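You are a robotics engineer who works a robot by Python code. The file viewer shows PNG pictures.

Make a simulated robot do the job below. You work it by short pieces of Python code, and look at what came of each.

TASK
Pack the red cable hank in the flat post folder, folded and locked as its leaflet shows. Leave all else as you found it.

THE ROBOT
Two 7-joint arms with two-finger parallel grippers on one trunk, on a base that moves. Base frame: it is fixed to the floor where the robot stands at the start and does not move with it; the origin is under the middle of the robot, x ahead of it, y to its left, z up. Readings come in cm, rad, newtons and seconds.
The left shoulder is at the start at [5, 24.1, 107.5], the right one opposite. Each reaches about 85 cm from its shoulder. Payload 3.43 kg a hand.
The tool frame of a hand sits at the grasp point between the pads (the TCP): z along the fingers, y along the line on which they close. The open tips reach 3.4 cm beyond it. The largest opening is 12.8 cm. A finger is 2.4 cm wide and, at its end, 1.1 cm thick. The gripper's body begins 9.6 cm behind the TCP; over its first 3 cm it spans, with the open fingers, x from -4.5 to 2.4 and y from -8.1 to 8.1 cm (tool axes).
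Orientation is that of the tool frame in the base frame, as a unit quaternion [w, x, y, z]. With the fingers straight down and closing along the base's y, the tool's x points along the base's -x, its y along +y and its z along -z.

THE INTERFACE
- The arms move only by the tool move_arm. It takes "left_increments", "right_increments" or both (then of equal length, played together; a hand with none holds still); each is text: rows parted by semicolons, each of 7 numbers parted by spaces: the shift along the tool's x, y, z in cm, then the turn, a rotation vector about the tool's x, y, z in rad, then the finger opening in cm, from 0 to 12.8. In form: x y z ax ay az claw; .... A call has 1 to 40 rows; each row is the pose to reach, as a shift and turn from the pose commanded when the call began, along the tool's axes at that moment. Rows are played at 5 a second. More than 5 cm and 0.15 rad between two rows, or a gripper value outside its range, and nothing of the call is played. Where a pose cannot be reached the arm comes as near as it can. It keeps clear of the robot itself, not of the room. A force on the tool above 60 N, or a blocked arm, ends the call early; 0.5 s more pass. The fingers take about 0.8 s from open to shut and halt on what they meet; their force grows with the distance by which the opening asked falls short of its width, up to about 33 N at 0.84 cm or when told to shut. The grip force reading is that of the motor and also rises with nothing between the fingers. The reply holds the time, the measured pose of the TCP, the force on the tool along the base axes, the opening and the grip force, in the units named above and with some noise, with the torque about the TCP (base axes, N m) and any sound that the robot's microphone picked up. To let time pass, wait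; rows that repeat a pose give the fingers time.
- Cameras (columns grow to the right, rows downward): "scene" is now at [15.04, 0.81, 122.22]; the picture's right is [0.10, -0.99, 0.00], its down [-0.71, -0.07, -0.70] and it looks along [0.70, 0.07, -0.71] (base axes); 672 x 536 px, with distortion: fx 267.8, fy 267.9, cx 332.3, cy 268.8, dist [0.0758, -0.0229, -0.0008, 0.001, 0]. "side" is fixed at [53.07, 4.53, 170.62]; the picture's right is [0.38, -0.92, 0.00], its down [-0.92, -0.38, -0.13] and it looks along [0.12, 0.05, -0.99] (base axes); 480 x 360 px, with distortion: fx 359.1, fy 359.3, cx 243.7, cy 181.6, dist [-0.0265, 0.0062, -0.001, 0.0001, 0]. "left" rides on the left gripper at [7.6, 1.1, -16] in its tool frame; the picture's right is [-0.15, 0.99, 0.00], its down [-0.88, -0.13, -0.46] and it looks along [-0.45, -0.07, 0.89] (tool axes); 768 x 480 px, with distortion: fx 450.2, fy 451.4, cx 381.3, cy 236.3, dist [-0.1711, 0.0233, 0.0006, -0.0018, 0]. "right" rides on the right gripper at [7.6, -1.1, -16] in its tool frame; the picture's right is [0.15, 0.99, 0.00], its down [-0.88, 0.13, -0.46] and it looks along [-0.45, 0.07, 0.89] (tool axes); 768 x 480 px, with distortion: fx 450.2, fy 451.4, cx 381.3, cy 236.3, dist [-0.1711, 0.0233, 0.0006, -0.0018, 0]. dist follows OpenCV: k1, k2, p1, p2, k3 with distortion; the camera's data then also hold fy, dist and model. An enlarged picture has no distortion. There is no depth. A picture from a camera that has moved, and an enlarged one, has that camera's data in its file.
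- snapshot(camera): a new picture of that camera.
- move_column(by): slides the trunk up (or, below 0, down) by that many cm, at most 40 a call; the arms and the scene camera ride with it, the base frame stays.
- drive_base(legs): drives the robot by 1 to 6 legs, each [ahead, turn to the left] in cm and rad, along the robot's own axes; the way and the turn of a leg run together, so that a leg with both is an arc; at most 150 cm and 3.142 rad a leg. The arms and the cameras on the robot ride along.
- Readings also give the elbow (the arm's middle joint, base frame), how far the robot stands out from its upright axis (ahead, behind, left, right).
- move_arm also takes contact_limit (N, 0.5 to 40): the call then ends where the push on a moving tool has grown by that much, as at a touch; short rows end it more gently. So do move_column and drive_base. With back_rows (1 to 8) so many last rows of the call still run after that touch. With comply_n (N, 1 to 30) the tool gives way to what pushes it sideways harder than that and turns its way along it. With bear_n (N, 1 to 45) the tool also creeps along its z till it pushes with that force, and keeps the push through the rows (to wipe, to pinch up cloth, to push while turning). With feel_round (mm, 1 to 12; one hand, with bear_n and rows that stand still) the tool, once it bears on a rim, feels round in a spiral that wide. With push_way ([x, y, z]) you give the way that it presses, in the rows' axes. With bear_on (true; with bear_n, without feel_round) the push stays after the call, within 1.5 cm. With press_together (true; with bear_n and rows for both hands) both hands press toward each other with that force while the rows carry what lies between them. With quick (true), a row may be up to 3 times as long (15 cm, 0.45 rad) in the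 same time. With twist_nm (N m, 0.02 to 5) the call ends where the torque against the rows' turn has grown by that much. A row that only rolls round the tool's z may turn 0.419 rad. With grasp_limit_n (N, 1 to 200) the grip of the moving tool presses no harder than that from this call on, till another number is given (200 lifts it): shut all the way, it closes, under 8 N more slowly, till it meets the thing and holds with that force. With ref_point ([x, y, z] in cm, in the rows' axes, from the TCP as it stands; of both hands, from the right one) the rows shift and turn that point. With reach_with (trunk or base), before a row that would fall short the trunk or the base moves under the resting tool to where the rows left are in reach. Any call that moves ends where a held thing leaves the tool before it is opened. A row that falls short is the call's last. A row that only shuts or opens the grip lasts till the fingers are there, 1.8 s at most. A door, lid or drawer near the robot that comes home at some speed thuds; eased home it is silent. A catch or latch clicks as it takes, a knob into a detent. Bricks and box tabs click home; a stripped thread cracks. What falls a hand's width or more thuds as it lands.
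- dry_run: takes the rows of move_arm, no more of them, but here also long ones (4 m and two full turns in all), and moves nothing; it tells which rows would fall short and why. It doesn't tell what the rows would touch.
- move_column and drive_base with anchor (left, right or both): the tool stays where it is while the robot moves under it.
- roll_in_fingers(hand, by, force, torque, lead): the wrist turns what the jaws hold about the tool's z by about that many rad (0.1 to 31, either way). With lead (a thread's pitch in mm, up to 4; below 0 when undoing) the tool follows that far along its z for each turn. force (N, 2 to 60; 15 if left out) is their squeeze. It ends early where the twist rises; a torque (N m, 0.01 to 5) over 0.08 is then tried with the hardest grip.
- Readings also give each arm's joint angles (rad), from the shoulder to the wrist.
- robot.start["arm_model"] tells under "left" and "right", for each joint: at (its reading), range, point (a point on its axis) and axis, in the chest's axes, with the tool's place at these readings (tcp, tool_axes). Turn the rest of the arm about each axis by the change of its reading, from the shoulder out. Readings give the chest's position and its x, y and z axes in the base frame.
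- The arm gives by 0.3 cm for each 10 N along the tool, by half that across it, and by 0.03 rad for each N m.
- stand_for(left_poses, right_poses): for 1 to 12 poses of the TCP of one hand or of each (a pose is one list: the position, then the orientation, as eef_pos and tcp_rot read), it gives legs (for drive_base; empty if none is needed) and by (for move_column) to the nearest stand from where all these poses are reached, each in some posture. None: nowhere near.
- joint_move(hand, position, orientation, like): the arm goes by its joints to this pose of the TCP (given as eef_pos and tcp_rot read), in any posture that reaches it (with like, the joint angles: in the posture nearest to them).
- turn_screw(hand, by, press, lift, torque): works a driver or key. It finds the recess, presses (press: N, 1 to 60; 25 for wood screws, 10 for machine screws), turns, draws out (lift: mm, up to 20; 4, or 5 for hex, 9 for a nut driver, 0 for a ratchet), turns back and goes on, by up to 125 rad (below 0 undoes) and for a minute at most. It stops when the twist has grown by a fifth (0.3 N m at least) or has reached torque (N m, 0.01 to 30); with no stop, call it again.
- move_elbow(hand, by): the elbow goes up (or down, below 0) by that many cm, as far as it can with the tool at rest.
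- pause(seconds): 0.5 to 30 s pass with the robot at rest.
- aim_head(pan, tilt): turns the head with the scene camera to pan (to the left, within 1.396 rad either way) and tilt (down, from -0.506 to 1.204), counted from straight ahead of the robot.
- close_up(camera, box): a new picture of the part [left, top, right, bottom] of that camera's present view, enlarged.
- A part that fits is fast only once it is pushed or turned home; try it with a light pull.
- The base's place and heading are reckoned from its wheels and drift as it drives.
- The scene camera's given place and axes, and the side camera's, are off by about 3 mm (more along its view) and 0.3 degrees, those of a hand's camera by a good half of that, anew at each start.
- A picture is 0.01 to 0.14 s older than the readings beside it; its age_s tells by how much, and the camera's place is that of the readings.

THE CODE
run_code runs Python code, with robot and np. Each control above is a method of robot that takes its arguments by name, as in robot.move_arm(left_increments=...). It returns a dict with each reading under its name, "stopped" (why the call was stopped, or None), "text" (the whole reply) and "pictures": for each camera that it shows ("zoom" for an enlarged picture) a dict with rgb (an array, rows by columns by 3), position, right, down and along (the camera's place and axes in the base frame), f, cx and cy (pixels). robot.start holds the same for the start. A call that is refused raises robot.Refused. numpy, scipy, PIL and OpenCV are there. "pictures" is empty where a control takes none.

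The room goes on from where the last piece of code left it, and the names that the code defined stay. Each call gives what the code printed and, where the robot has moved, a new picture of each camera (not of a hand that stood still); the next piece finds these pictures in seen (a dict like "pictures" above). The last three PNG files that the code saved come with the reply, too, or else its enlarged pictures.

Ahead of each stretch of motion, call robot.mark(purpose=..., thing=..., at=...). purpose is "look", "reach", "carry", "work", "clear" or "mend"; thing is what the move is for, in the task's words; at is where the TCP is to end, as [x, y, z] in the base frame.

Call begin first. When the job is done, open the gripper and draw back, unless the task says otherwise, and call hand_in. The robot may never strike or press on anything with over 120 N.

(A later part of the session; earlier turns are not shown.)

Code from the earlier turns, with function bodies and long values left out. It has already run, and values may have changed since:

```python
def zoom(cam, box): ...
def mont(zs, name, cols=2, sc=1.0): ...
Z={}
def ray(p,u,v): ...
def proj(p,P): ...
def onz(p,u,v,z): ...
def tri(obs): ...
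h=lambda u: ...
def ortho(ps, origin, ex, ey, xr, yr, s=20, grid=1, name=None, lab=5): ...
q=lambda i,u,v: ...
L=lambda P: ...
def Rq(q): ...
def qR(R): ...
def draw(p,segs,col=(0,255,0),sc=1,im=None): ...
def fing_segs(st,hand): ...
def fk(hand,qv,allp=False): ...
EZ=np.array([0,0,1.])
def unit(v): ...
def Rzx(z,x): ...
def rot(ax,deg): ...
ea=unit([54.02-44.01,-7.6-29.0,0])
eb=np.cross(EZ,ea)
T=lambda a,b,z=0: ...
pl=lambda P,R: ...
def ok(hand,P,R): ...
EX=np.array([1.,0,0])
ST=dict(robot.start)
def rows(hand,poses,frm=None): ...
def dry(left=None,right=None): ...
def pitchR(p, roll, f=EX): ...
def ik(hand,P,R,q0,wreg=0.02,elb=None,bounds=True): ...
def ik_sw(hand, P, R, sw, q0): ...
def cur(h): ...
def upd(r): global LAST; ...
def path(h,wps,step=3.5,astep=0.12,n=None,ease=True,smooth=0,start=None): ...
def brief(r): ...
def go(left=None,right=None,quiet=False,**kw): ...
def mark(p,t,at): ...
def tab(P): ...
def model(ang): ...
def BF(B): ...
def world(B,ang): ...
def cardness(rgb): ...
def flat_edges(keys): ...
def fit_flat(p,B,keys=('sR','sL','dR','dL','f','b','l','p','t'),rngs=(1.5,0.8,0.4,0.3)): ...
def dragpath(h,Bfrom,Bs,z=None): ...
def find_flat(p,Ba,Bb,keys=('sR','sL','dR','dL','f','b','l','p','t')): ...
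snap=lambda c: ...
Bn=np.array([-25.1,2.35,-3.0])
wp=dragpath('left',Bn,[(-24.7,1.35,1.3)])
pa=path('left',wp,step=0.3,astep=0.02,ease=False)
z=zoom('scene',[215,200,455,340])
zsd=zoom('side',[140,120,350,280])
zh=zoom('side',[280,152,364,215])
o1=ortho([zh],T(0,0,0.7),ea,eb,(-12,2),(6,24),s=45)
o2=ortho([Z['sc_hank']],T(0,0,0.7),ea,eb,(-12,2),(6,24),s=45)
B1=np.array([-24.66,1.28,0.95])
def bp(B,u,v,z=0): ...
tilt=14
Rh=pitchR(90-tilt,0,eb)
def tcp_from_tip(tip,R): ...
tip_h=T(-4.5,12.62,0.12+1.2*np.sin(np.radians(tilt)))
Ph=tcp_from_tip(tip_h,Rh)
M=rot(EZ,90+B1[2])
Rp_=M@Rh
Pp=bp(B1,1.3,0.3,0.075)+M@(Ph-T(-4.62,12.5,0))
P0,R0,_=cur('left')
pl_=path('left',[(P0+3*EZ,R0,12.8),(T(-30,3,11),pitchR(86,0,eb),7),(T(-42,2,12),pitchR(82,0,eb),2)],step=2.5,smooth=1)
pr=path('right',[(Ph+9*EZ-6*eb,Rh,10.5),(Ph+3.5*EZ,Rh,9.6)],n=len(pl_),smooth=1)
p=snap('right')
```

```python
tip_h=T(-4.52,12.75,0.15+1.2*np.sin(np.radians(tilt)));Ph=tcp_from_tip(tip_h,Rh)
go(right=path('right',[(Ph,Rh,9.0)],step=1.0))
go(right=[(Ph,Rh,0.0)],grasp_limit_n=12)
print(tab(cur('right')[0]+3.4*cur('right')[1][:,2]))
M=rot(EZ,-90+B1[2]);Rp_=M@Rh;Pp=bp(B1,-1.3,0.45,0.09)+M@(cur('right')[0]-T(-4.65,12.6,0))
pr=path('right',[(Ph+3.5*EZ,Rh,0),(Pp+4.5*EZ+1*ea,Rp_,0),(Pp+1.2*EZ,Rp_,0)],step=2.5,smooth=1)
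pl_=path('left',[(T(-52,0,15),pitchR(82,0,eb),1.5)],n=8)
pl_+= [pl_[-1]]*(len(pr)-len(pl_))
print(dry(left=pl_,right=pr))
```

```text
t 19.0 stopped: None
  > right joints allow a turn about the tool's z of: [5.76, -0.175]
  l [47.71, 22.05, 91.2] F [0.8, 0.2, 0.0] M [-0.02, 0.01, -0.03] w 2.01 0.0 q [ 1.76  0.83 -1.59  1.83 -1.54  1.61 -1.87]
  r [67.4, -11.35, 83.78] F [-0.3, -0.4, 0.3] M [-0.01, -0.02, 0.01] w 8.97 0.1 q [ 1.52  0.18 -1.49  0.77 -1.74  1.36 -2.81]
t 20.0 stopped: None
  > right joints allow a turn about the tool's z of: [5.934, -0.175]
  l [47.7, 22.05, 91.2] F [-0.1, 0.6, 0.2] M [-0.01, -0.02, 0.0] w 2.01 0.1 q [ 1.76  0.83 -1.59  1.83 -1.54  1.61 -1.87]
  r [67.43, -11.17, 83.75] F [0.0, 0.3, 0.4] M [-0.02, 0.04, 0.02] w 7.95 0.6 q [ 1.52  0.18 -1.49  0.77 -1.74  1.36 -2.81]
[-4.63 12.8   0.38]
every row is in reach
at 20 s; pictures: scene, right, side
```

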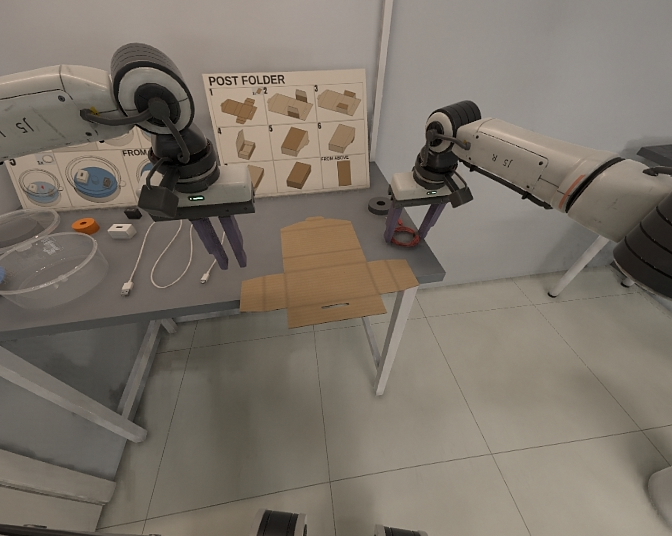

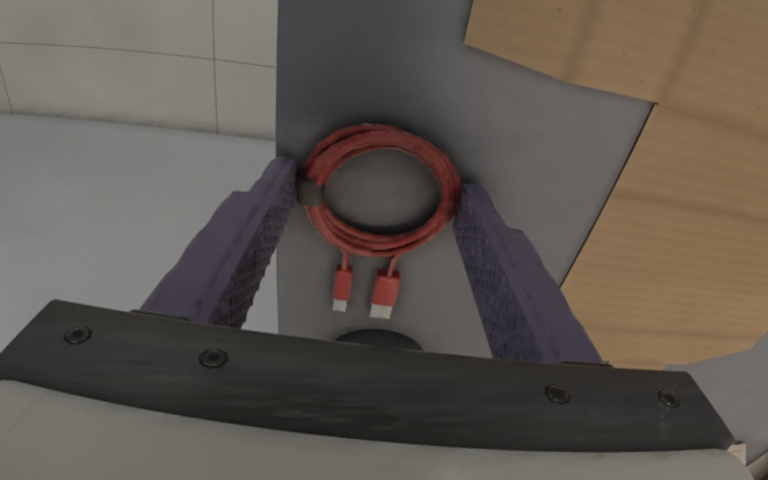

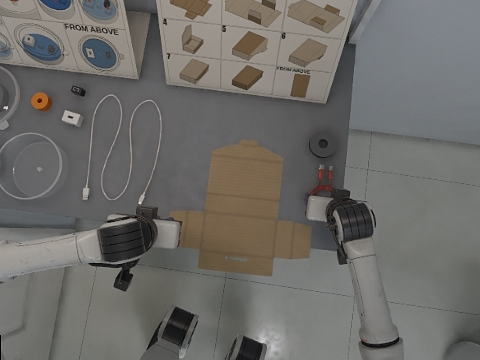

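```python
r=robot.snapshot(camera='right');print(r['text'])
if 'right_finger_force' not in r:
    r=robot.pause(seconds=0.5);upd(r);brief(r)
if r['right_finger_force']>5:
    mark('carry','red cable hank',Pp)
    go(left=pl_,right=pr)
    z=zoom('scene',[270,230,400,330])
```

```text
taken
t 21.2 stopped: None
  l [47.71, 22.05, 91.2] F [0.1, -0.1, -0.1] M [-0.01, 0.01, -0.03] w 2.01 0.1 q [ 1.76  0.83 -1.59  1.83 -1.54  1.61 -1.87]
  r [67.42, -11.17, 83.76] F [-0.3, 0.9, -1.6] M [-0.04, 0.0, -0.04] w 6.9 9.7 q [ 1.52  0.18 -1.49  0.77 -1.74  1.36 -2.81]
t 25.3 stopped: None
  > left joints allow a turn about the tool's z of: [0.873, -5.061]
  > right joints allow a turn about the tool's z of: [2.269, -2.094]
  l [43.4, 31.31, 95.2] F [-0.6, -0.3, 0.1] M [0.01, 0.02, 0.01] w 1.41 0.1 q [ 1.87  1.12 -1.57  1.96 -1.47  1.71 -2.04]
  r [51.7, 7.11, 85.26] F [-0.4, -0.2, -0.6] M [-0.01, 0.02, 0.01] w 6.9 9.2 q [ 1.57 -0.31 -1.54  0.76 -1.76  1.76 -0.8 ]
at 25 s; pictures: scene, right, left, side, 151_zoom.png
```

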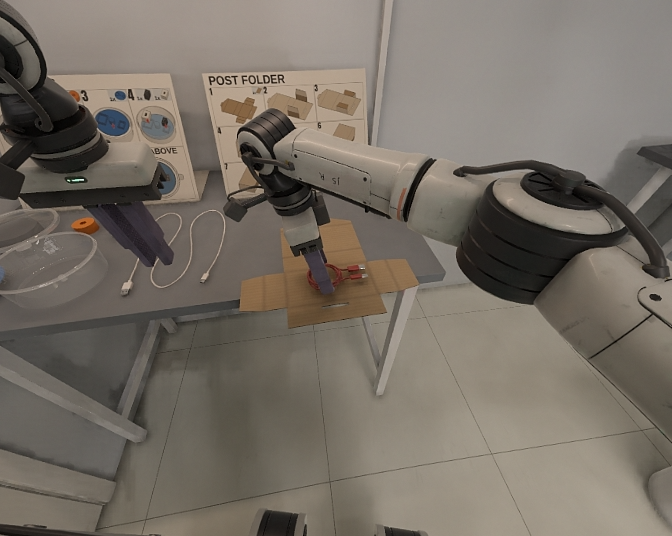

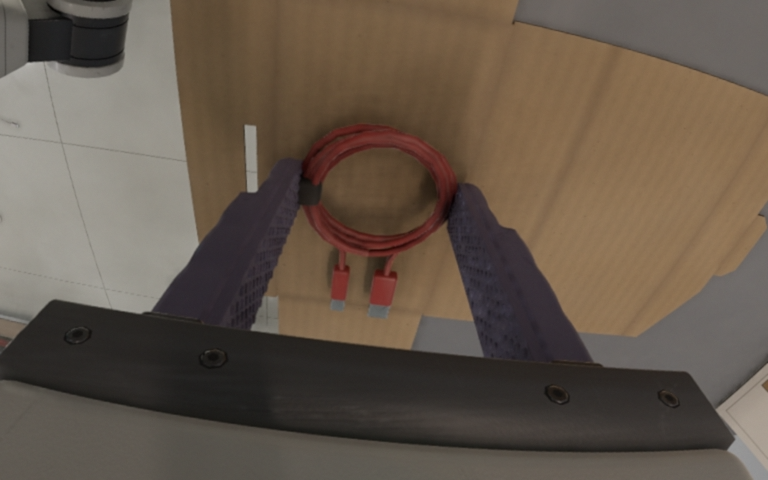

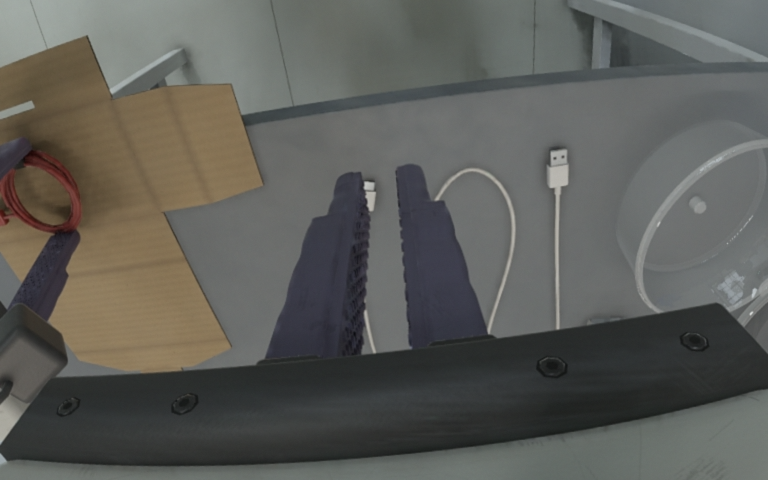

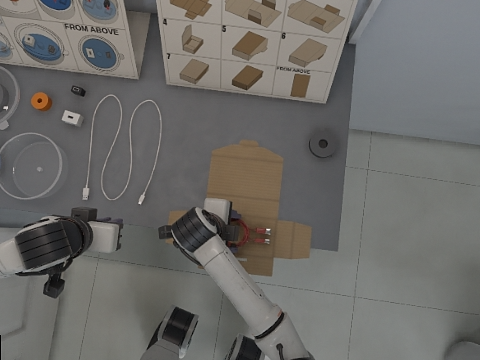

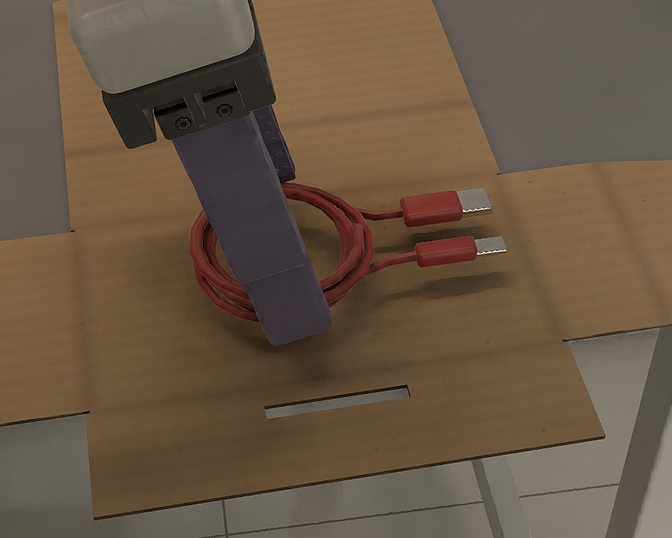

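```python
go(right=path('right',[(Pp+0.05*EZ,Rp_,0)],step=0.4,ease=False))
Pc=T(-10,-7,14);Rc=rot(EZ,-75)@pitchR(90,0,eb)
mark('clear','red cable hank',Pc)
go(right=[(Pp+0.05*EZ,Rp_,8.8)]*3)
pr=path('right',[(Pp+4*EZ,Rp_,8.8),(Pc,Rc,6)],step=3,smooth=1)
print(dry(right=pr))
go(right=pr)
zsd=zoom('side',[160,130,350,275]);print(fit_flat(zsd,B1))
o,F=BF(B1)
ortho([zsd],o+0.7*EZ,F[:,0],F[:,1],(-12,12),(-10,10),s=40,name='a.png')
```

```text
t 26.0 stopped: None
  > right hand out of reach, approached as far as the arm can: row 3 (row 3: the arm would meet the robot's body; short by 0.6 cm and 0.0 rad)
  > right joints allow a turn about the tool's z of: [0.0, -2.094]
  l [43.4, 31.32, 95.2] F [-0.9, 0.0, 0.3] M [-0.03, 0.0, 0.02] w 1.41 0.1 q [ 1.87  1.12 -1.57  1.96 -1.47  1.71 -2.04]
  r [51.64, 7.13, 84.88] F [-0.5, -0.2, -1.1] M [0.0, 0.0, 0.03] w 6.9 9.8 q [ 1.56 -0.31 -1.55  0.76 -1.77  1.75 -0.8 ]
t 26.7 stopped: None
  > right hand out of reach, approached as far as the arm can: row 1 (row 1: the arm would meet the robot's body; short by 1.0 cm and 0.0 rad)
  > right joints allow a turn about the tool's z of: [0.0, -2.094]
  l [43.4, 31.32, 95.2] F [-0.3, -0.9, 0.2] M [-0.01, 0.02, 0.0] w 1.41 0.0 q [ 1.87  1.12 -1.57  1.96 -1.47  1.71 -2.04]
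  r [51.63, 7.14, 84.88] F [-0.3, 0.3, 0.1] M [-0.02, 0.02, 0.0] w 8.8 0.1 q [ 1.56 -0.31 -1.55  0.76 -1.77  1.75 -0.8 ]
every row is in reach
t 29.2 stopped: None
  > right joints allow a turn about the tool's z of: [4.014, -1.92]
  l [43.39, 31.35, 95.18] F [-0.6, 0.3, 0.7] M [0.01, -0.02, 0.03] w 1.41 0.0 q [ 1.87  1.13 -1.57  1.96 -1.47  1.71 -2.04]
  r [47.83, -10.99, 94.31] F [0.5, -0.5, 0.4] M [-0.02, 0.02, -0.02] w 6.04 0.0 q [ 1.73  0.48 -1.46  1.57 -1.42  1.76 -0.99]
(array([-24.69,   1.08,   1.03]), 313, 0.017791022091584882)
at 29 s; pictures: scene, right, side, a.png
```

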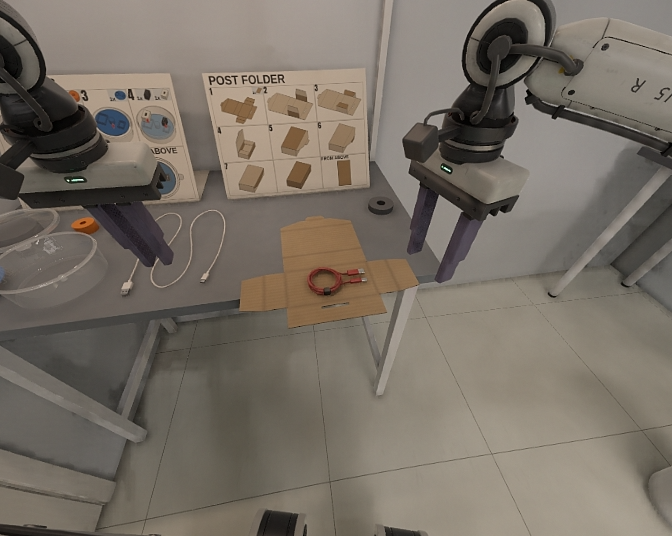

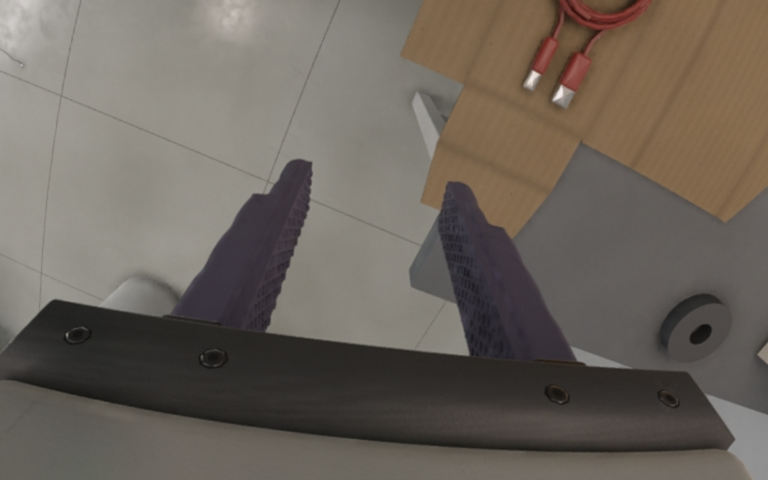

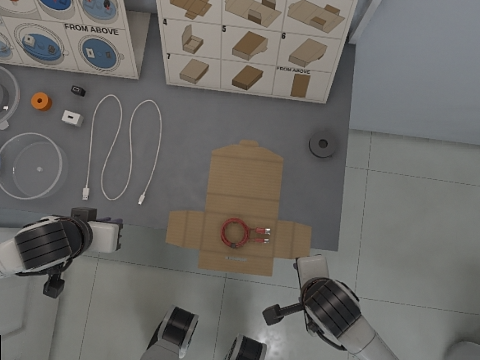

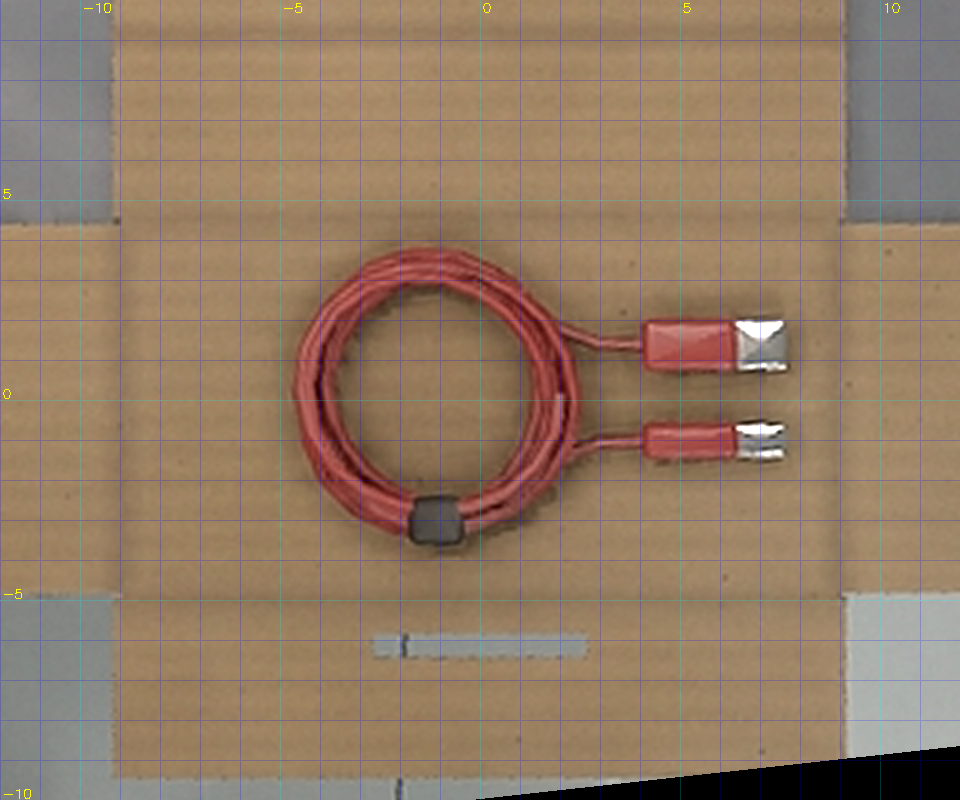

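```python
B1=np.array([-24.63,1.1,1.0]);o,F=BF(B1);U,V=F[:,0],F[:,1]
Rl=pitchR(90,0,V);Phd=tcp_from_tip(bp(B1,-1.1,0.8,0.075),Rl)
pl_=path('left',[(Phd+6*EZ-4*U,Rl,0),(Phd+2.2*EZ,Rl,0)],smooth=1,step=3)
pl_=[(P,R,0) for P,R,w in pl_]
print(dry(left=pl_+[(Phd,Rl,0)]))
mark('reach','flat post folder',Phd)
go(left=pl_)
go(left=path('left',[(Phd-0.4*EZ,Rl,0)],step=0.3,ease=False),contact_limit=3)
for s in (1,-1):
    print([ok('right',bp(B1,s*u,-4.9,z),pitchR(0,s*r,V)) for u,z,r in((15.6,0,50),(9,6.6,0),(6,4,-120))])
z=zoom('scene',[270,230,400,330])
```

```text
every row is in reach
t 32.1 stopped: None
  > left joints allow a turn about the tool's z of: [1.047, -4.887]
  l [51.93, 6.58, 85.8] F [0.3, -0.2, -0.2] M [-0.04, -0.05, -0.03] w 0.01 24.7 q [ 1.65  0.3  -1.63  1.34 -1.49  1.55 -1.83]
  r [47.88, -10.96, 94.27] F [-0.3, 0.2, -0.1] M [0.02, 0.02, 0.04] w 6.04 0.0 q [ 1.73  0.47 -1.46  1.56 -1.43  1.76 -0.99]
t 34.5 stopped: stopped in row 9 (left hand): the force on the tool changed by as much as was asked; the commanded pose now lies on the row's line, as far along as the tool got
  > left joints allow a turn about the tool's z of: [1.047, -4.887]
  > stopped in row 9 (left hand): the force on the tool changed by as much as was asked; the commanded pose now lies on the row's line, as far along as the tool got
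  l [52.29, 6.51, 83.62] F [-1.0, 0.6, 0.4] M [0.03, 0.0, -0.05] w 0.01 24.8 q [ 1.61  0.29 -1.65  1.33 -1.51  1.52 -1.83]
  r [47.87, -10.98, 94.26] F [-0.4, -0.8, -0.2] M [0.0, -0.01, 0.05] w 6.04 0.0 q [ 1.72  0.47 -1.46  1.56 -1.43  1.76 -0.99]
[([], 0.0), ([], 0.0), ([], 0.0)]
[([], 0.0), ([], 0.0), ([], 0.0)]
at 35 s; pictures: scene, left, side, 168_zoom.png
```

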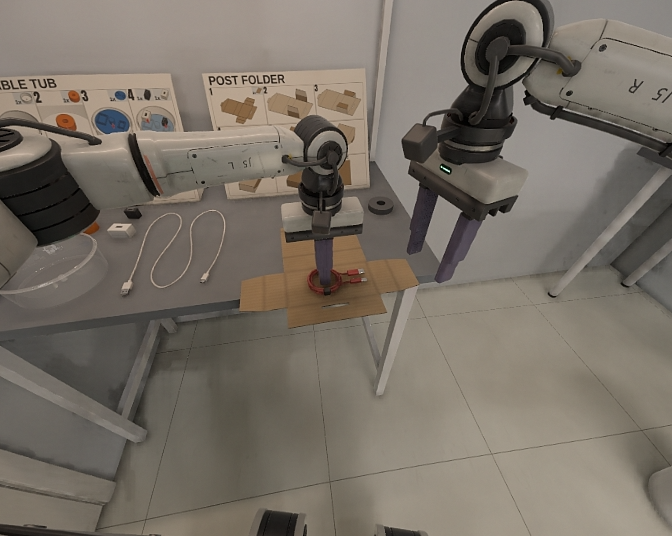

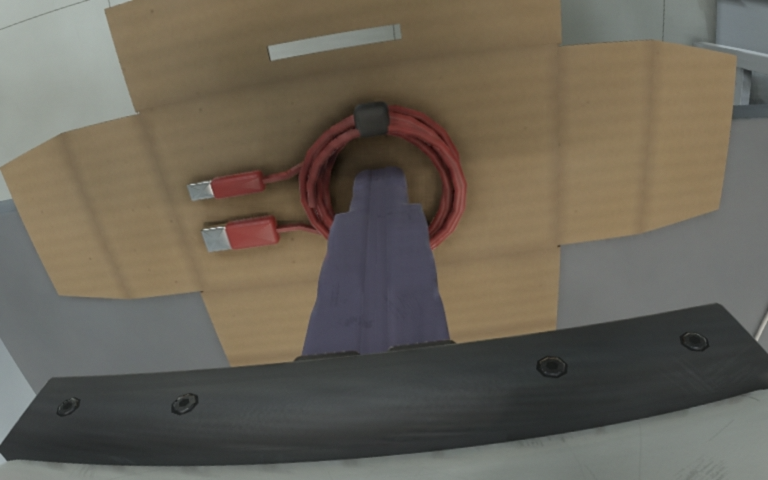

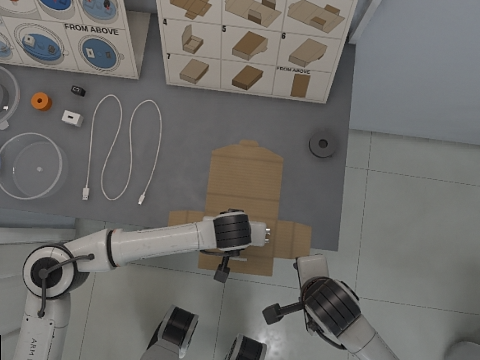

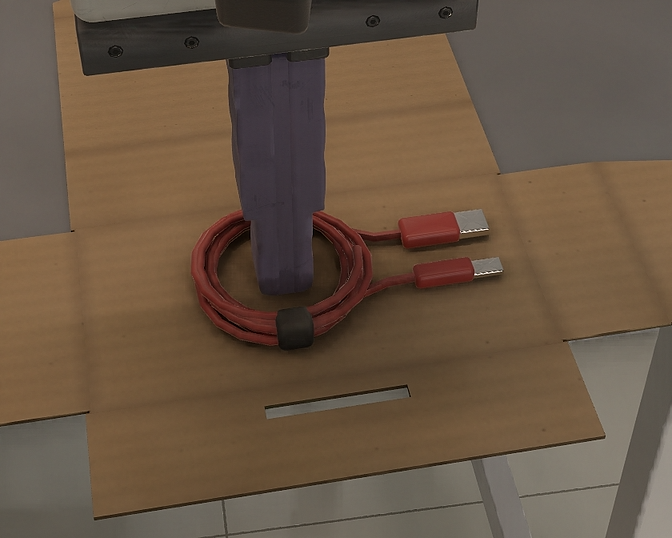

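```python
ch=np.array(ST['chest position']);print(ch,ST['chest axes'],ST['robot x, y, heading'])
print(fit_flat(seen['left'],B1))
for sw in (15,35,55):
    qv=[-0.4,0.3,-0.3,2.1,-1.2,-0.5,2.2]
    for u,v,z,r in((15.6,-9,0,55),(15.6,-4.9,0,90),(15.6,-4.9,0,55),(9,-4.9,6.6,0),(6,-4.9,4,-135)):
        qv=ik_sw('right',bp(B1,u,v,z)-ch,pitchR(0,r,V),sw,qv);print(sw,qv,fk('right',qv,True)[2][3]+ch)
    for u,v,z,r in((-15.6,-9,0,-235),(-9,-4.9,6.6,-180),(-6,-4.9,4,-45)):
        qv=ik_sw('right',bp(B1,u,v,z)-ch,pitchR(0,r,V),sw,qv);print('   L',sw,qv,fk('right',qv,True)[2][3]+ch)
Ppre=bp(B1,16,-11,2);Rpre=pitchR(0,60,V)
qg=ik_sw('right',Ppre-ch,Rpre,30,[-0.4,0.3,-0.3,2.1,-1.2,-0.5,2.2]);print(qg)
q0=np.array(ST['right_joint angles'])
for t in np.linspace(0,1,11):
    P,R=fk('right',q0*(1-t)+t*qg);print(round(t,1),tab(P+ch+3.4*R[:,2]),tab(P+ch+R@np.array([9,0,-16])))
```

```text
[ -0.12  -0.04 107.5 ] [[1.0, 0.0, 0.0001], [0.0, 1.0, 0.0], [-0.0001, 0.0, 1.0]] [-0.06, -0.06, -0.001]
(array([-24.37,   1.46,   0.84]), 76, 0.016022378499451727)
15 [-0.35  0.14 -0.27  2.08 -0.12 -0.14  1.11] [ -3.86 -27.85  77.92]
15 [-0.21  0.11 -0.29  1.98 -0.15 -0.18  1.76] [  0.27 -27.01  76.91]
15 [-0.21  0.11 -0.29  1.98 -0.15 -0.18  1.15] [  0.27 -27.01  76.91]
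15 [-0.17  0.01 -0.47  2.14 -0.45 -0.43  0.34] [  1.26 -23.55  76.65]
15 [-0.21 -0.05 -0.52  2.05 -0.68 -0.35 -1.85] [ -0.03 -21.74  76.92]
   L 15 [-0.46 -0.45 -0.81  1.57 -2.25 -0.43 -2.48] [-5.93 -9.38 82.4 ]
   L 15 [-0.24 -0.34 -0.82  1.84 -1.33 -0.48 -2.3 ] [ -0.78 -12.53  79.25]
   L 15 [-0.26 -0.27 -0.74  1.85 -1.33 -0.4   0.11] [ -1.23 -14.44  78.63]
35 [-0.24  0.41 -0.49  2.08 -1.05 -0.34  2.23] [ -0.13 -35.72  79.11]
35 [-0.09  0.37 -0.52  1.98 -0.94 -0.35  2.77] [  3.85 -34.57  78.25]
35 [-0.09  0.37 -0.52  1.98 -0.94 -0.35  2.16] [  3.85 -34.57  78.25]
35 [-0.01  0.26 -0.67  2.14 -0.74 -0.61  0.86] [  6.15 -31.03  77.23]
35 [-0.04  0.19 -0.73  2.05 -0.93 -0.58 -1.39] [  5.04 -28.79  76.78]
   L 35 [-0.25 -0.3  -0.99  1.57 -1.82 -0.65 -2.7 ] [ -1.36 -13.46  79.01]
   L 35 [-0.02 -0.17 -0.99  1.84 -1.24 -0.75 -2.16] [  5.26 -17.35  77.19]
   L 35 [-0.05 -0.09 -0.92  1.85 -1.25 -0.67  0.27] [  4.46 -19.78  76.74]
55 [-0.03  0.65 -0.78  2.08 -1.15 -0.62  2.53] [  5.46 -41.87  81.99]
55 [ 0.11  0.6  -0.82  1.98 -1.07 -0.61  3.11] [  9.05 -40.46  81.39]
55 [ 0.11  0.6  -0.82  1.98 -1.07 -0.61  2.5 ] [  9.05 -40.46  81.39]
55 [ 0.22  0.47 -0.94  2.14 -0.83 -0.84  1.19] [ 12.29 -36.86  80.14]
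55 [ 0.19  0.39 -0.98  2.05 -0.97 -0.82 -1.11] [ 11.43 -34.28  78.87]
   L 55 [-0.03 -0.18 -1.19  1.57 -1.54 -0.9  -2.73] [  4.65 -16.64  77.36]
   L 55 [ 0.22 -0.04 -1.18  1.84 -1.12 -1.01 -2.02] [ 12.3  -21.11  77.49]
   L 55 [ 0.18  0.05 -1.14  1.85 -1.15 -0.94  0.41] [ 11.32 -23.95  77.11]
[-0.34  0.38 -0.4   2.19 -0.83 -0.3   2.06]
0.0 [-9.91 -7.05 10.74] [-18.55  -9.23  30.19]
0.1 [-19.29  -8.65   6.58] [-21.76  -7.76  27.81]
0.2 [-27.79 -10.9    5.72] [-23.1   -6.3   26.08]
0.3 [-34.3  -12.59   7.66] [-22.5   -4.91  23.75]
0.4 [-38.04 -12.86  11.23] [-20.56  -4.18  19.98]
0.5 [-38.64 -11.46  14.94] [-18.29  -4.88  14.72]
0.6 [-36.17  -8.78  17.33] [-16.59  -7.45   8.82]
0.7 [-31.11  -5.74  17.33] [-15.92 -11.66   3.5 ]
0.8 [-24.22  -3.55  14.51] [-16.07 -16.73  -0.24]
0.9 [-16.39  -3.42   9.13] [-16.36 -21.64  -2.06]
1.0 [-8.5  -6.22  2.08] [-15.95 -25.75  -2.43]
at 35 s; pictures: none, as the robot has not moved
```

```python
def dirR(yaw,pitch,roll): return pitchR(pitch,roll,rot(EZ,yaw)@EX)
tail=[(bp(B1,16,-10,0.5),pitchR(0,60,V),4),(bp(B1,15.6,-4.9,0),pitchR(0,60,V),4),(bp(B1,9,-4.9,6.6),pitchR(0,0,V),1),(bp(B1,6.8,-4.9,4.4),pitchR(0,-90,V),1),(bp(B1,6,-4.9,3),pitchR(0,-140,V),1)]
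def wp_w(W,R,w=4): return (np.array(W,float)+23.6*R[:,2],R,w)
c=cur('right');print(c[0]-23.6*c[1][:,2])
for yaw in (15,30,45):
  for wy in (-24,-32):
    wps=[wp_w([40,(wy-11)/2-3,106],dirR(yaw,65,60)),wp_w([30,wy,95],dirR(yaw,33,60)),wp_w([24,wy,85],dirR(yaw*.7+5,10,60))]
    print(yaw,wy,[tab(P+3.4*R[:,2]) for P,R,w in wps],dry(right=wps+tail))
```

```text
[ 48.04 -10.97 117.86]
15 -24 [array([-2.81, -5.53,  1.46]), array([-2.02, -4.87,  0.22]), array([-3.81, -6.71,  0.24])] right hand would fall short: row 2, 3, 4, 5, 6, 7, 8 (row 2: joint 5 at its end (1 is at the shoulder); short by 0.3 cm and 0.052 rad; another posture of the arm reaches the last pose; with reach_with the robot looks for a place from which the rows are in reach)
15 -32 [array([ 1.05, -6.59,  1.46]), array([ 5.7 , -6.98,  0.22]), array([ 3.91, -8.82,  0.24])] right hand would fall short: row 6, 7, 8 (row 6: the arm would meet the robot's body; short by 9.2 cm and 1.152 rad; another posture of the arm reaches the last pose; with reach_with the robot looks for a place from which the rows are in reach)
30 -24 [array([-5.77, -5.91,  1.46]), array([-7.88, -5.61,  0.22]), array([-8.65, -7.17,  0.24])] right hand would fall short: row 3, 6, 7, 8 (row 3: joint 5 at its end (1 is at the shoulder); short by 2.4 cm and 0.384 rad; another posture of the arm reaches the last pose; with reach_with the robot looks for a place from which the rows are in reach)
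30 -32 [array([-1.91, -6.96,  1.46]), array([-0.16, -7.72,  0.22]), array([-0.94, -9.28,  0.24])] right hand would fall short: row 6, 7, 8 (row 6: the arm would meet the robot's body; short by 9.2 cm and 1.152 rad; another posture of the arm reaches the last pose; with reach_with the robot looks for a place from which the rows are in reach)
45 -24 [array([-8.53, -7.03,  1.46]), array([-13.35,  -7.84,   0.22]), array([-13.33,  -8.51,   0.24])] right hand would fall short: row 6, 7, 8 (row 6: the arm would meet the robot's body; short by 9.1 cm and 1.134 rad; another posture of the arm reaches the last pose; with reach_with the robot looks for a place from which the rows are in reach)
45 -32 [array([-4.67, -8.09,  1.46]), array([-5.64, -9.95,  0.22]), array([ -5.62, -10.62,   0.24])] right hand would fall short: row 6, 7, 8 (row 6: the arm would meet the robot's body; short by 9.1 cm and 1.134 rad; another posture of the arm reaches the last pose; with reach_with the robot looks for a place from which the rows are in reach)
at 35 s; pictures: scene, side
```

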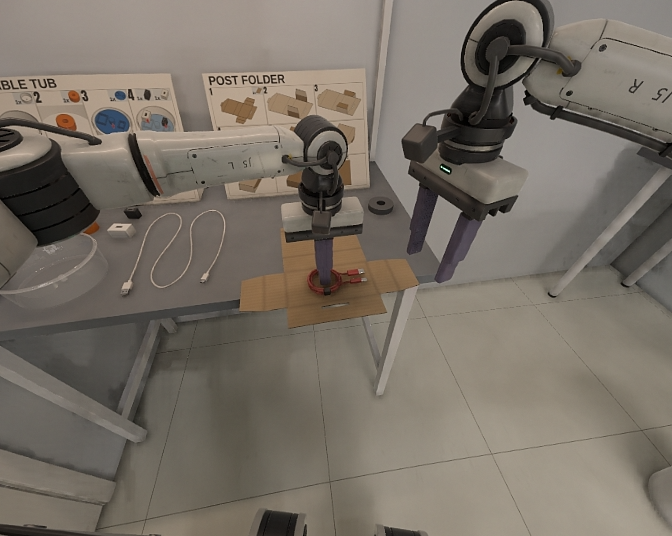

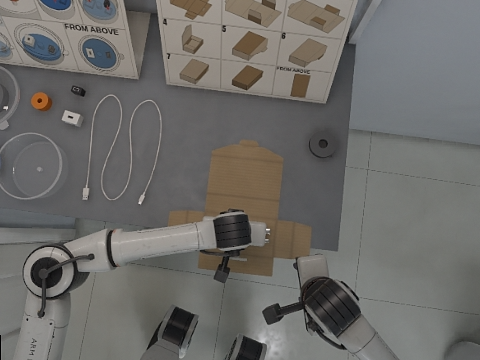

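```python
mark('work','flat post folder',cur('left')[0])
go(left=[tuple(cur('left'))]*4,bear_n=10,bear_on=True)
wps=[wp_w([38,-21,108],dirR(25,65,70)),wp_w([28,-28,96],dirR(25,35,65)),wp_w([24,-27,88],dirR(25,16,60))]
pr=path('right',wps,step=3,smooth=1)
print([tab(P+3.4*R[:,2]) for P,R,w in wps],dry(right=pr))
mark('reach','right side flap of the folder',bp(B1,15.6,-4.9,0))
go(right=pr)
ch=np.array(ST['chest position'])
Ppre=bp(B1,16,-10.5,0.5);Rpre=pitchR(0,60,V)
qg=ik_sw('right',Ppre-ch,Rpre,40,[-0.4,0.3,-0.3,2.1,-1.2,-0.5,2.2]);print(qg)
q0=np.array(ST['right_joint angles'])
for t in np.linspace(0,1,11):
    P,R=fk('right',q0*(1-t)+t*qg);print(round(t,1),tab(P+ch+3.4*R[:,2]),tab(P+ch+R@np.array([9,0,-16])))
```

```text
t 35.5 stopped: None
  > left joints allow a turn about the tool's z of: [1.047, -4.887]
  l [52.29, 6.51, 83.6] F [-0.9, 1.8, 9.7] M [0.0, 0.03, 0.01] w 0.01 25.2 q [ 1.61  0.29 -1.65  1.33 -1.52  1.52 -1.83]
  r [47.82, -10.98, 94.28] F [-0.7, -0.6, 0.9] M [-0.01, -0.01, -0.02] w 6.04 0.0 q [ 1.72  0.47 -1.46  1.56 -1.43  1.76 -0.99]
[array([-4.84, -7.76,  3.46]), array([-2.53, -8.7 ,  0.44]), array([-5.2 , -8.51,  0.49])] every row is in reach
t 40.1 stopped: None
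  > right joints allow a turn about the tool's z of: [1.92, -1.047]
  l [52.3, 6.49, 83.6] F [-0.9, 1.2, 10.6] M [0.06, 0.06, -0.03] w 0.01 24.8 q [ 1.61  0.29 -1.64  1.33 -1.52  1.52 -1.83]
  r [44.73, -17.5, 81.41] F [0.1, 0.1, -0.3] M [-0.03, -0.01, 0.02] w 4.21 0.0 q [-0.34  0.62 -0.19  2.34 -2.86  0.53 -1.86]
[-0.25  0.5  -0.52  2.14 -1.1  -0.4   2.42]
0.0 [-5.15 -8.55  0.27] [ -9.49 -29.46   1.38]
0.1 [-8.73 -8.58  1.15] [-12.07 -29.05   6.34]
0.2 [-11.43  -8.66   2.55] [-11.15 -28.21  11.19]
0.3 [-13.19  -8.67   4.17] [ -7.48 -26.84  13.9 ]
0.4 [-13.99  -8.53   5.71] [ -2.86 -25.17  13.23]
0.5 [-13.95  -8.21   6.88] [  0.59 -23.71   9.3 ]
0.6 [-13.23  -7.72   7.41] [  1.29 -22.92   3.48]
0.7 [-12.06  -7.11   7.12] [ -1.23 -23.03  -2.17]
0.8 [-10.71  -6.48   5.88] [ -6.13 -23.84  -5.73]
0.9 [-9.44 -5.96  3.68] [-11.67 -24.8   -6.21]
1.0 [-8.51 -5.72  0.58] [-15.96 -25.25  -3.93]
at 40 s; pictures: scene, right, side
```

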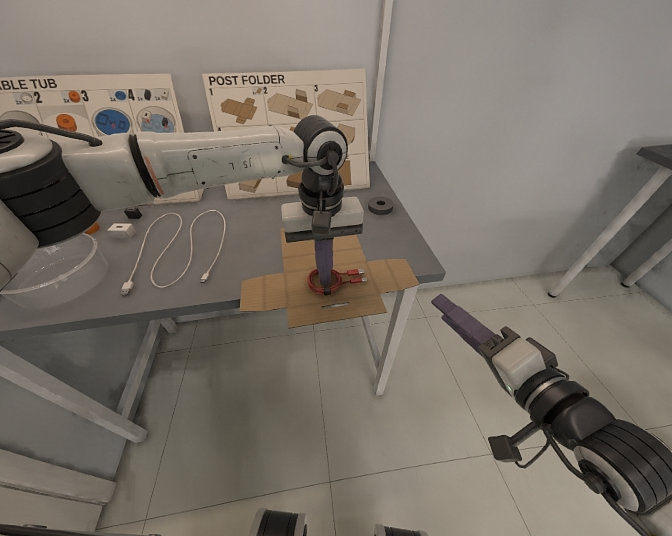

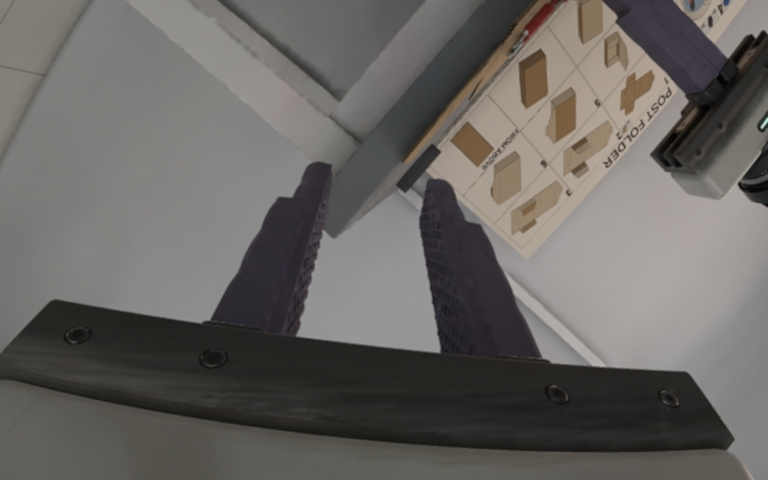

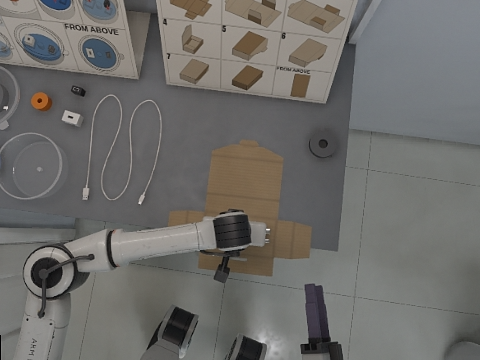

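```python
Ppre=bp(B1,-16,-9.3,1.0);Rpre=pitchR(0,130,V)
for sw in (55,70):
    qg=ik_sw('right',Ppre-ch,Rpre,sw,[0,-0.2,-1.2,1.6,-1.5,-0.9,-2.6]);print(qg,fk('right',qg,True)[2][3]+ch,fk('right',qg,True)[2][5]+ch)
for t in np.linspace(0,1,11):
    P,R=fk('right',q0*(1-t)+t*qg);print(round(t,1),tab(P+ch+3.4*R[:,2]),tab(P+ch+R@np.array([9,0,-16])))
print(ok('right',Ppre,Rpre))
for n,p in (('side',zoom('side',[160,130,350,275])),('scene',zoom('scene',[225,205,435,340])),('left',snap('left'))): print(n,fit_flat(p,B1))
```

```text
[-0.04 -0.19 -1.2   1.6  -1.53 -0.91 -2.69] [  4.48 -16.3   77.32] [15.6  11.37 81.14]
[ 0.14 -0.14 -1.35  1.6  -1.36 -1.1  -2.66] [  9.59 -17.84  77.32] [15.6  11.37 81.14]
0.0 [-5.15 -8.55  0.27] [ -9.49 -29.46   1.38]
0.1 [-11.5   -7.49   1.06] [-13.53 -28.77   1.14]
0.2 [-16.74  -6.69   2.93] [-17.53 -28.02   1.51]
0.3 [-20.76  -6.03   5.17] [-21.39 -27.22   2.33]
0.4 [-23.76  -5.38   7.12] [-25.09 -26.41   3.42]
0.5 [-26.16  -4.7    8.29] [-28.67 -25.61   4.6 ]
0.6 [-28.42  -4.03   8.47] [-32.2  -24.9    5.69]
0.7 [-30.92  -3.54   7.65] [-35.78 -24.34   6.56]
0.8 [-33.84  -3.42   5.98] [-39.46 -24.03   7.1 ]
0.9 [-37.13  -3.9    3.71] [-43.25 -24.09   7.22]
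1.0 [-40.52  -5.08   1.08] [-47.08 -24.6    6.86]
([[-7.5, 0.0]], 0.0)
side (array([-24.66,   1.09,   1.04]), 277, 0.01707734195261157)
scene (array([-24.44,   1.21,   1.06]), 251, 0.024267143173491653)
left (array([-24.44,   1.18,   0.93]), 90, 0.01466808066364754)
at 40 s; pictures: scene, side, 182_zoom.png, 183_zoom.png
```

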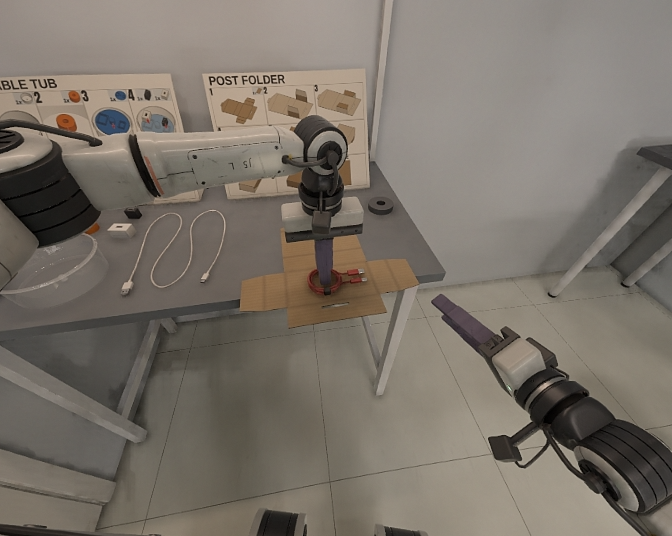

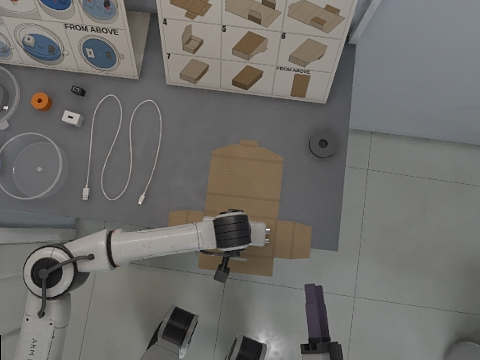

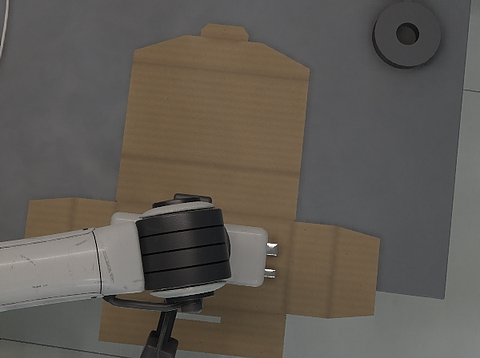

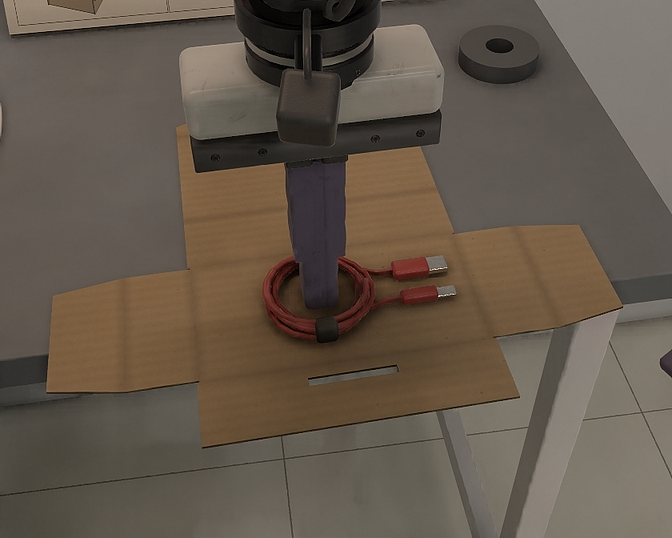

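```python
for dx in (0,2,4,6):
    print(dx,[ok('right',bp(B1,u,v,z)+dx*EX,pitchR(0,r,V)) for u,v,z,r in((-16,-9.3,1,130),(-16,-7,1,130),(-21,-5,0,130),(-6.8,-9.3,4.4,270),(0,-9.3,5,360),(0,-11,-2,0),(0,-11,-2,90))])
c=cur('right')
wps=[(bp(B1,10,-10,7),pitchR(3,90,V),4),(bp(B1,-3,-8,7),pitchR(0,120,V),4),(bp(B1,-20,-6,5),pitchR(0,130,V),4)]
print(dry(right=wps))
wps=[(bp(B1,6,-10,7),pitchR(-5,90,rot(EZ,25)@V),4),(bp(B1,-3,-8,7),pitchR(-5,120,rot(EZ,15)@V),4),(bp(B1,-20,-6,5),pitchR(0,130,V),4),(bp(B1,-21,-5,0),pitchR(0,130,V),4),(bp(B1,-15.6,-4.9,0),pitchR(0,130,V),4),(bp(B1,-9,-4.9,6.6),pitchR(0,180,V),4),(bp(B1,-6.8,-4.9,4.4),pitchR(0,270,V),4),(bp(B1,-6,-4.9,3),pitchR(0,320,V),4),(bp(B1,-6.8,-4.9,4.4),pitchR(0,270,V),4),(bp(B1,-6.8,-9,4.4),pitchR(0,270,V),4)]
print(dry(right=wps))
```

```text
0 [([[-7.5, 0.0]], 0.0), ([], -10.0), ([[0.0, -0.785], [-10.61, 0.0], [0.0, 0.785]], 0.0), ([], 0.0), ([], -10.0), ([[0.0, -1.571], [7.5, 0.0], [0.0, 1.571]], 0.0), ([], -10.0)]
2 [([], -10.0), ([], -10.0), ([[0.0, -1.571], [-7.5, 0.0], [0.0, 1.571]], -10.0), ([], 0.0), ([], -10.0), ([[0.0, -1.571], [7.5, 0.0], [0.0, 1.571]], 0.0), ([], -10.0)]
4 [([], -10.0), ([], 0.0), ([[0.0, -1.571], [-7.5, 0.0], [0.0, 1.571]], -10.0), ([], 0.0), ([], -10.0), ([[0.0, -1.571], [-7.5, 0.0], [0.0, 1.571]], 0.0), ([], -10.0)]
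6 [([], 0.0), ([], 0.0), ([[0.0, -1.571], [-7.5, 0.0], [0.0, 1.571]], 0.0), ([], 0.0), ([], -10.0), ([], 10.0), ([], -10.0)]
right hand would fall short: row 1, 2, 3 (row 1: the arm would meet the robot's body; short by 4.0 cm and 0.209 rad; no clear posture reaches the last pose from here; it does with the base -10.0 cm ahead and 0.0 to the left; it does with the tool turned by [-0.122, 0.384, 0.332] rad about the base axes; with reach_with the robot looks for a place from which the rows are in reach)
right hand would fall short: row 2, 3, 4, 5, 6, 7, 8, 9, 10 (row 2: the arm would meet the robot's body; short by 5.6 cm and 0.332 rad; another posture of the arm reaches the last pose; with reach_with the robot looks for a place from which the rows are in reach)
at 40 s; pictures: scene, side
```

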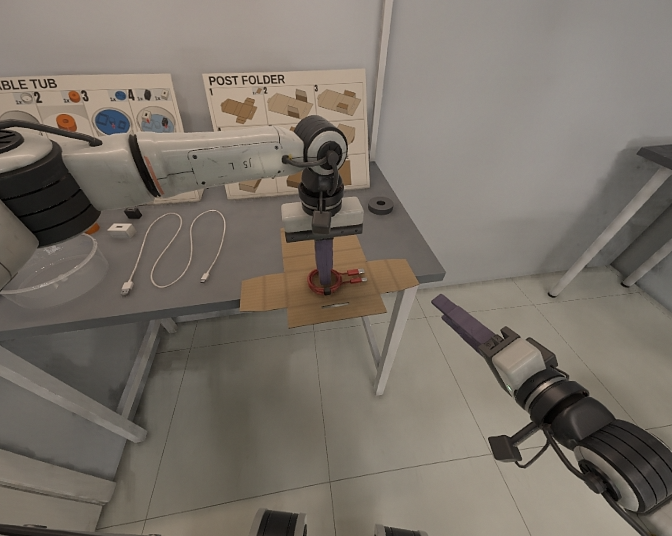

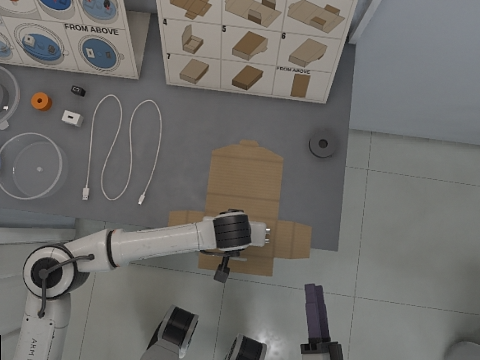

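```python
mark('reach','left side flap of the folder',bp(B1,-15.6,-4.9,0))
r=robot.drive_base(legs=[[-7,0]],anchor='left');upd(r);brief(r);print(r['robot x, y, heading'],r['chest position'])
for n,p in (('side',zoom('side',[160,130,350,275])),('scene',zoom('scene',[235,195,435,320])),('left',snap('left'))): print(n,fit_flat(p,B1))
print([ok('right',bp(B1,u,v,z),pitchR(0,r,V)) for u,v,z,r in((-16,-9.3,1,130),(-16,-4.9,0,130),(-9,-4.9,6.6,180),(-6.8,-9.3,4.4,270),(0,-9.3,5,360),(16,-9,0,60),(6.8,-9.3,4.4,270),(0,-11,-2,0),(0,-11,-2,90))])
ch=np.array(ST['chest position']);q0=np.array(ST['right_joint angles'])
for sw in (55,70):
    qg=ik_sw('right',Ppre-ch,Rpre,sw,[0,-0.2,-1.2,1.6,-1.5,-0.9,-2.6]);print(qg,fk('right',qg,True)[2][3],fk('right',qg,True)[2][5])
for t in np.linspace(0,1,11):
    P,R=fk('right',q0*(1-t)+t*qg);print(round(t,1),tab(P+ch+3.4*R[:,2]),tab(P+ch+R@np.array([9,0,-16])))
```

```text
t 42.2 stopped: None
  l [52.38, 6.43, 83.48] F [0.5, 0.5, 11.1] M [0.06, 0.02, -0.08] w 0.01 24.9 q [ 1.59  0.11 -1.63  0.85 -1.52  1.53 -2.1 ]
  r [37.45, -17.61, 81.59] F [0.0, 0.1, 0.1] M [-0.02, 0.0, 0.03] w 4.21 0.0 q [-0.34  0.62 -0.18  2.34 -2.86  0.53 -1.86]
[-7.35, -0.09, -0.003] [-7.08, -0.03, 107.47]
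side (array([-24.64,   1.12,   1.06]), 286, 0.017669165452868747)
scene (array([-24.28,   1.26,   0.99]), 258, 0.028138094559829744)
left (array([-24.78,   1.15,   0.82]), 117, 0.05945602518761307)
[([], 0.0), ([], -10.0), ([], 0.0), ([], 0.0), ([], -10.0), ([], 0.0), ([], 0.0), ([], -10.0), ([], -10.0)]
[ 0.19 -0.19 -1.17  1.49 -1.34 -0.92 -2.65] [ 11.48 -16.34 -29.37] [ 22.68  11.4  -26.33]
[ 0.36 -0.14 -1.34  1.49 -1.18 -1.09 -2.59] [ 16.12 -17.88 -28.33] [ 22.68  11.4  -26.33]
0.0 [ -6.91 -15.32   0.45] [-11.28 -36.23   1.54]
0.1 [-12.97 -13.66   1.57] [-15.09 -34.94   1.61]
0.2 [-17.92 -12.26   3.77] [-18.81 -33.58   2.27]
0.3 [-21.68 -10.98   6.25] [-22.38 -32.16   3.35]
0.4 [-24.49  -9.69   8.32] [-25.8  -30.71   4.62]
0.5 [-26.78  -8.33   9.5 ] [-29.14 -29.27   5.88]
0.6 [-29.04  -6.95   9.58] [-32.5  -27.89   6.95]
0.7 [-31.59  -5.73   8.58] [-35.98 -26.64   7.69]
0.8 [-34.51  -4.9    6.66] [-39.62 -25.62   7.97]
0.9 [-37.62  -4.65   4.06] [-43.37 -24.92   7.71]
1.0 [-40.52  -5.08   1.08] [-47.08 -24.6    6.86]
at 42 s; pictures: scene, right, side, 218_zoom.png, 219_zoom.png
```

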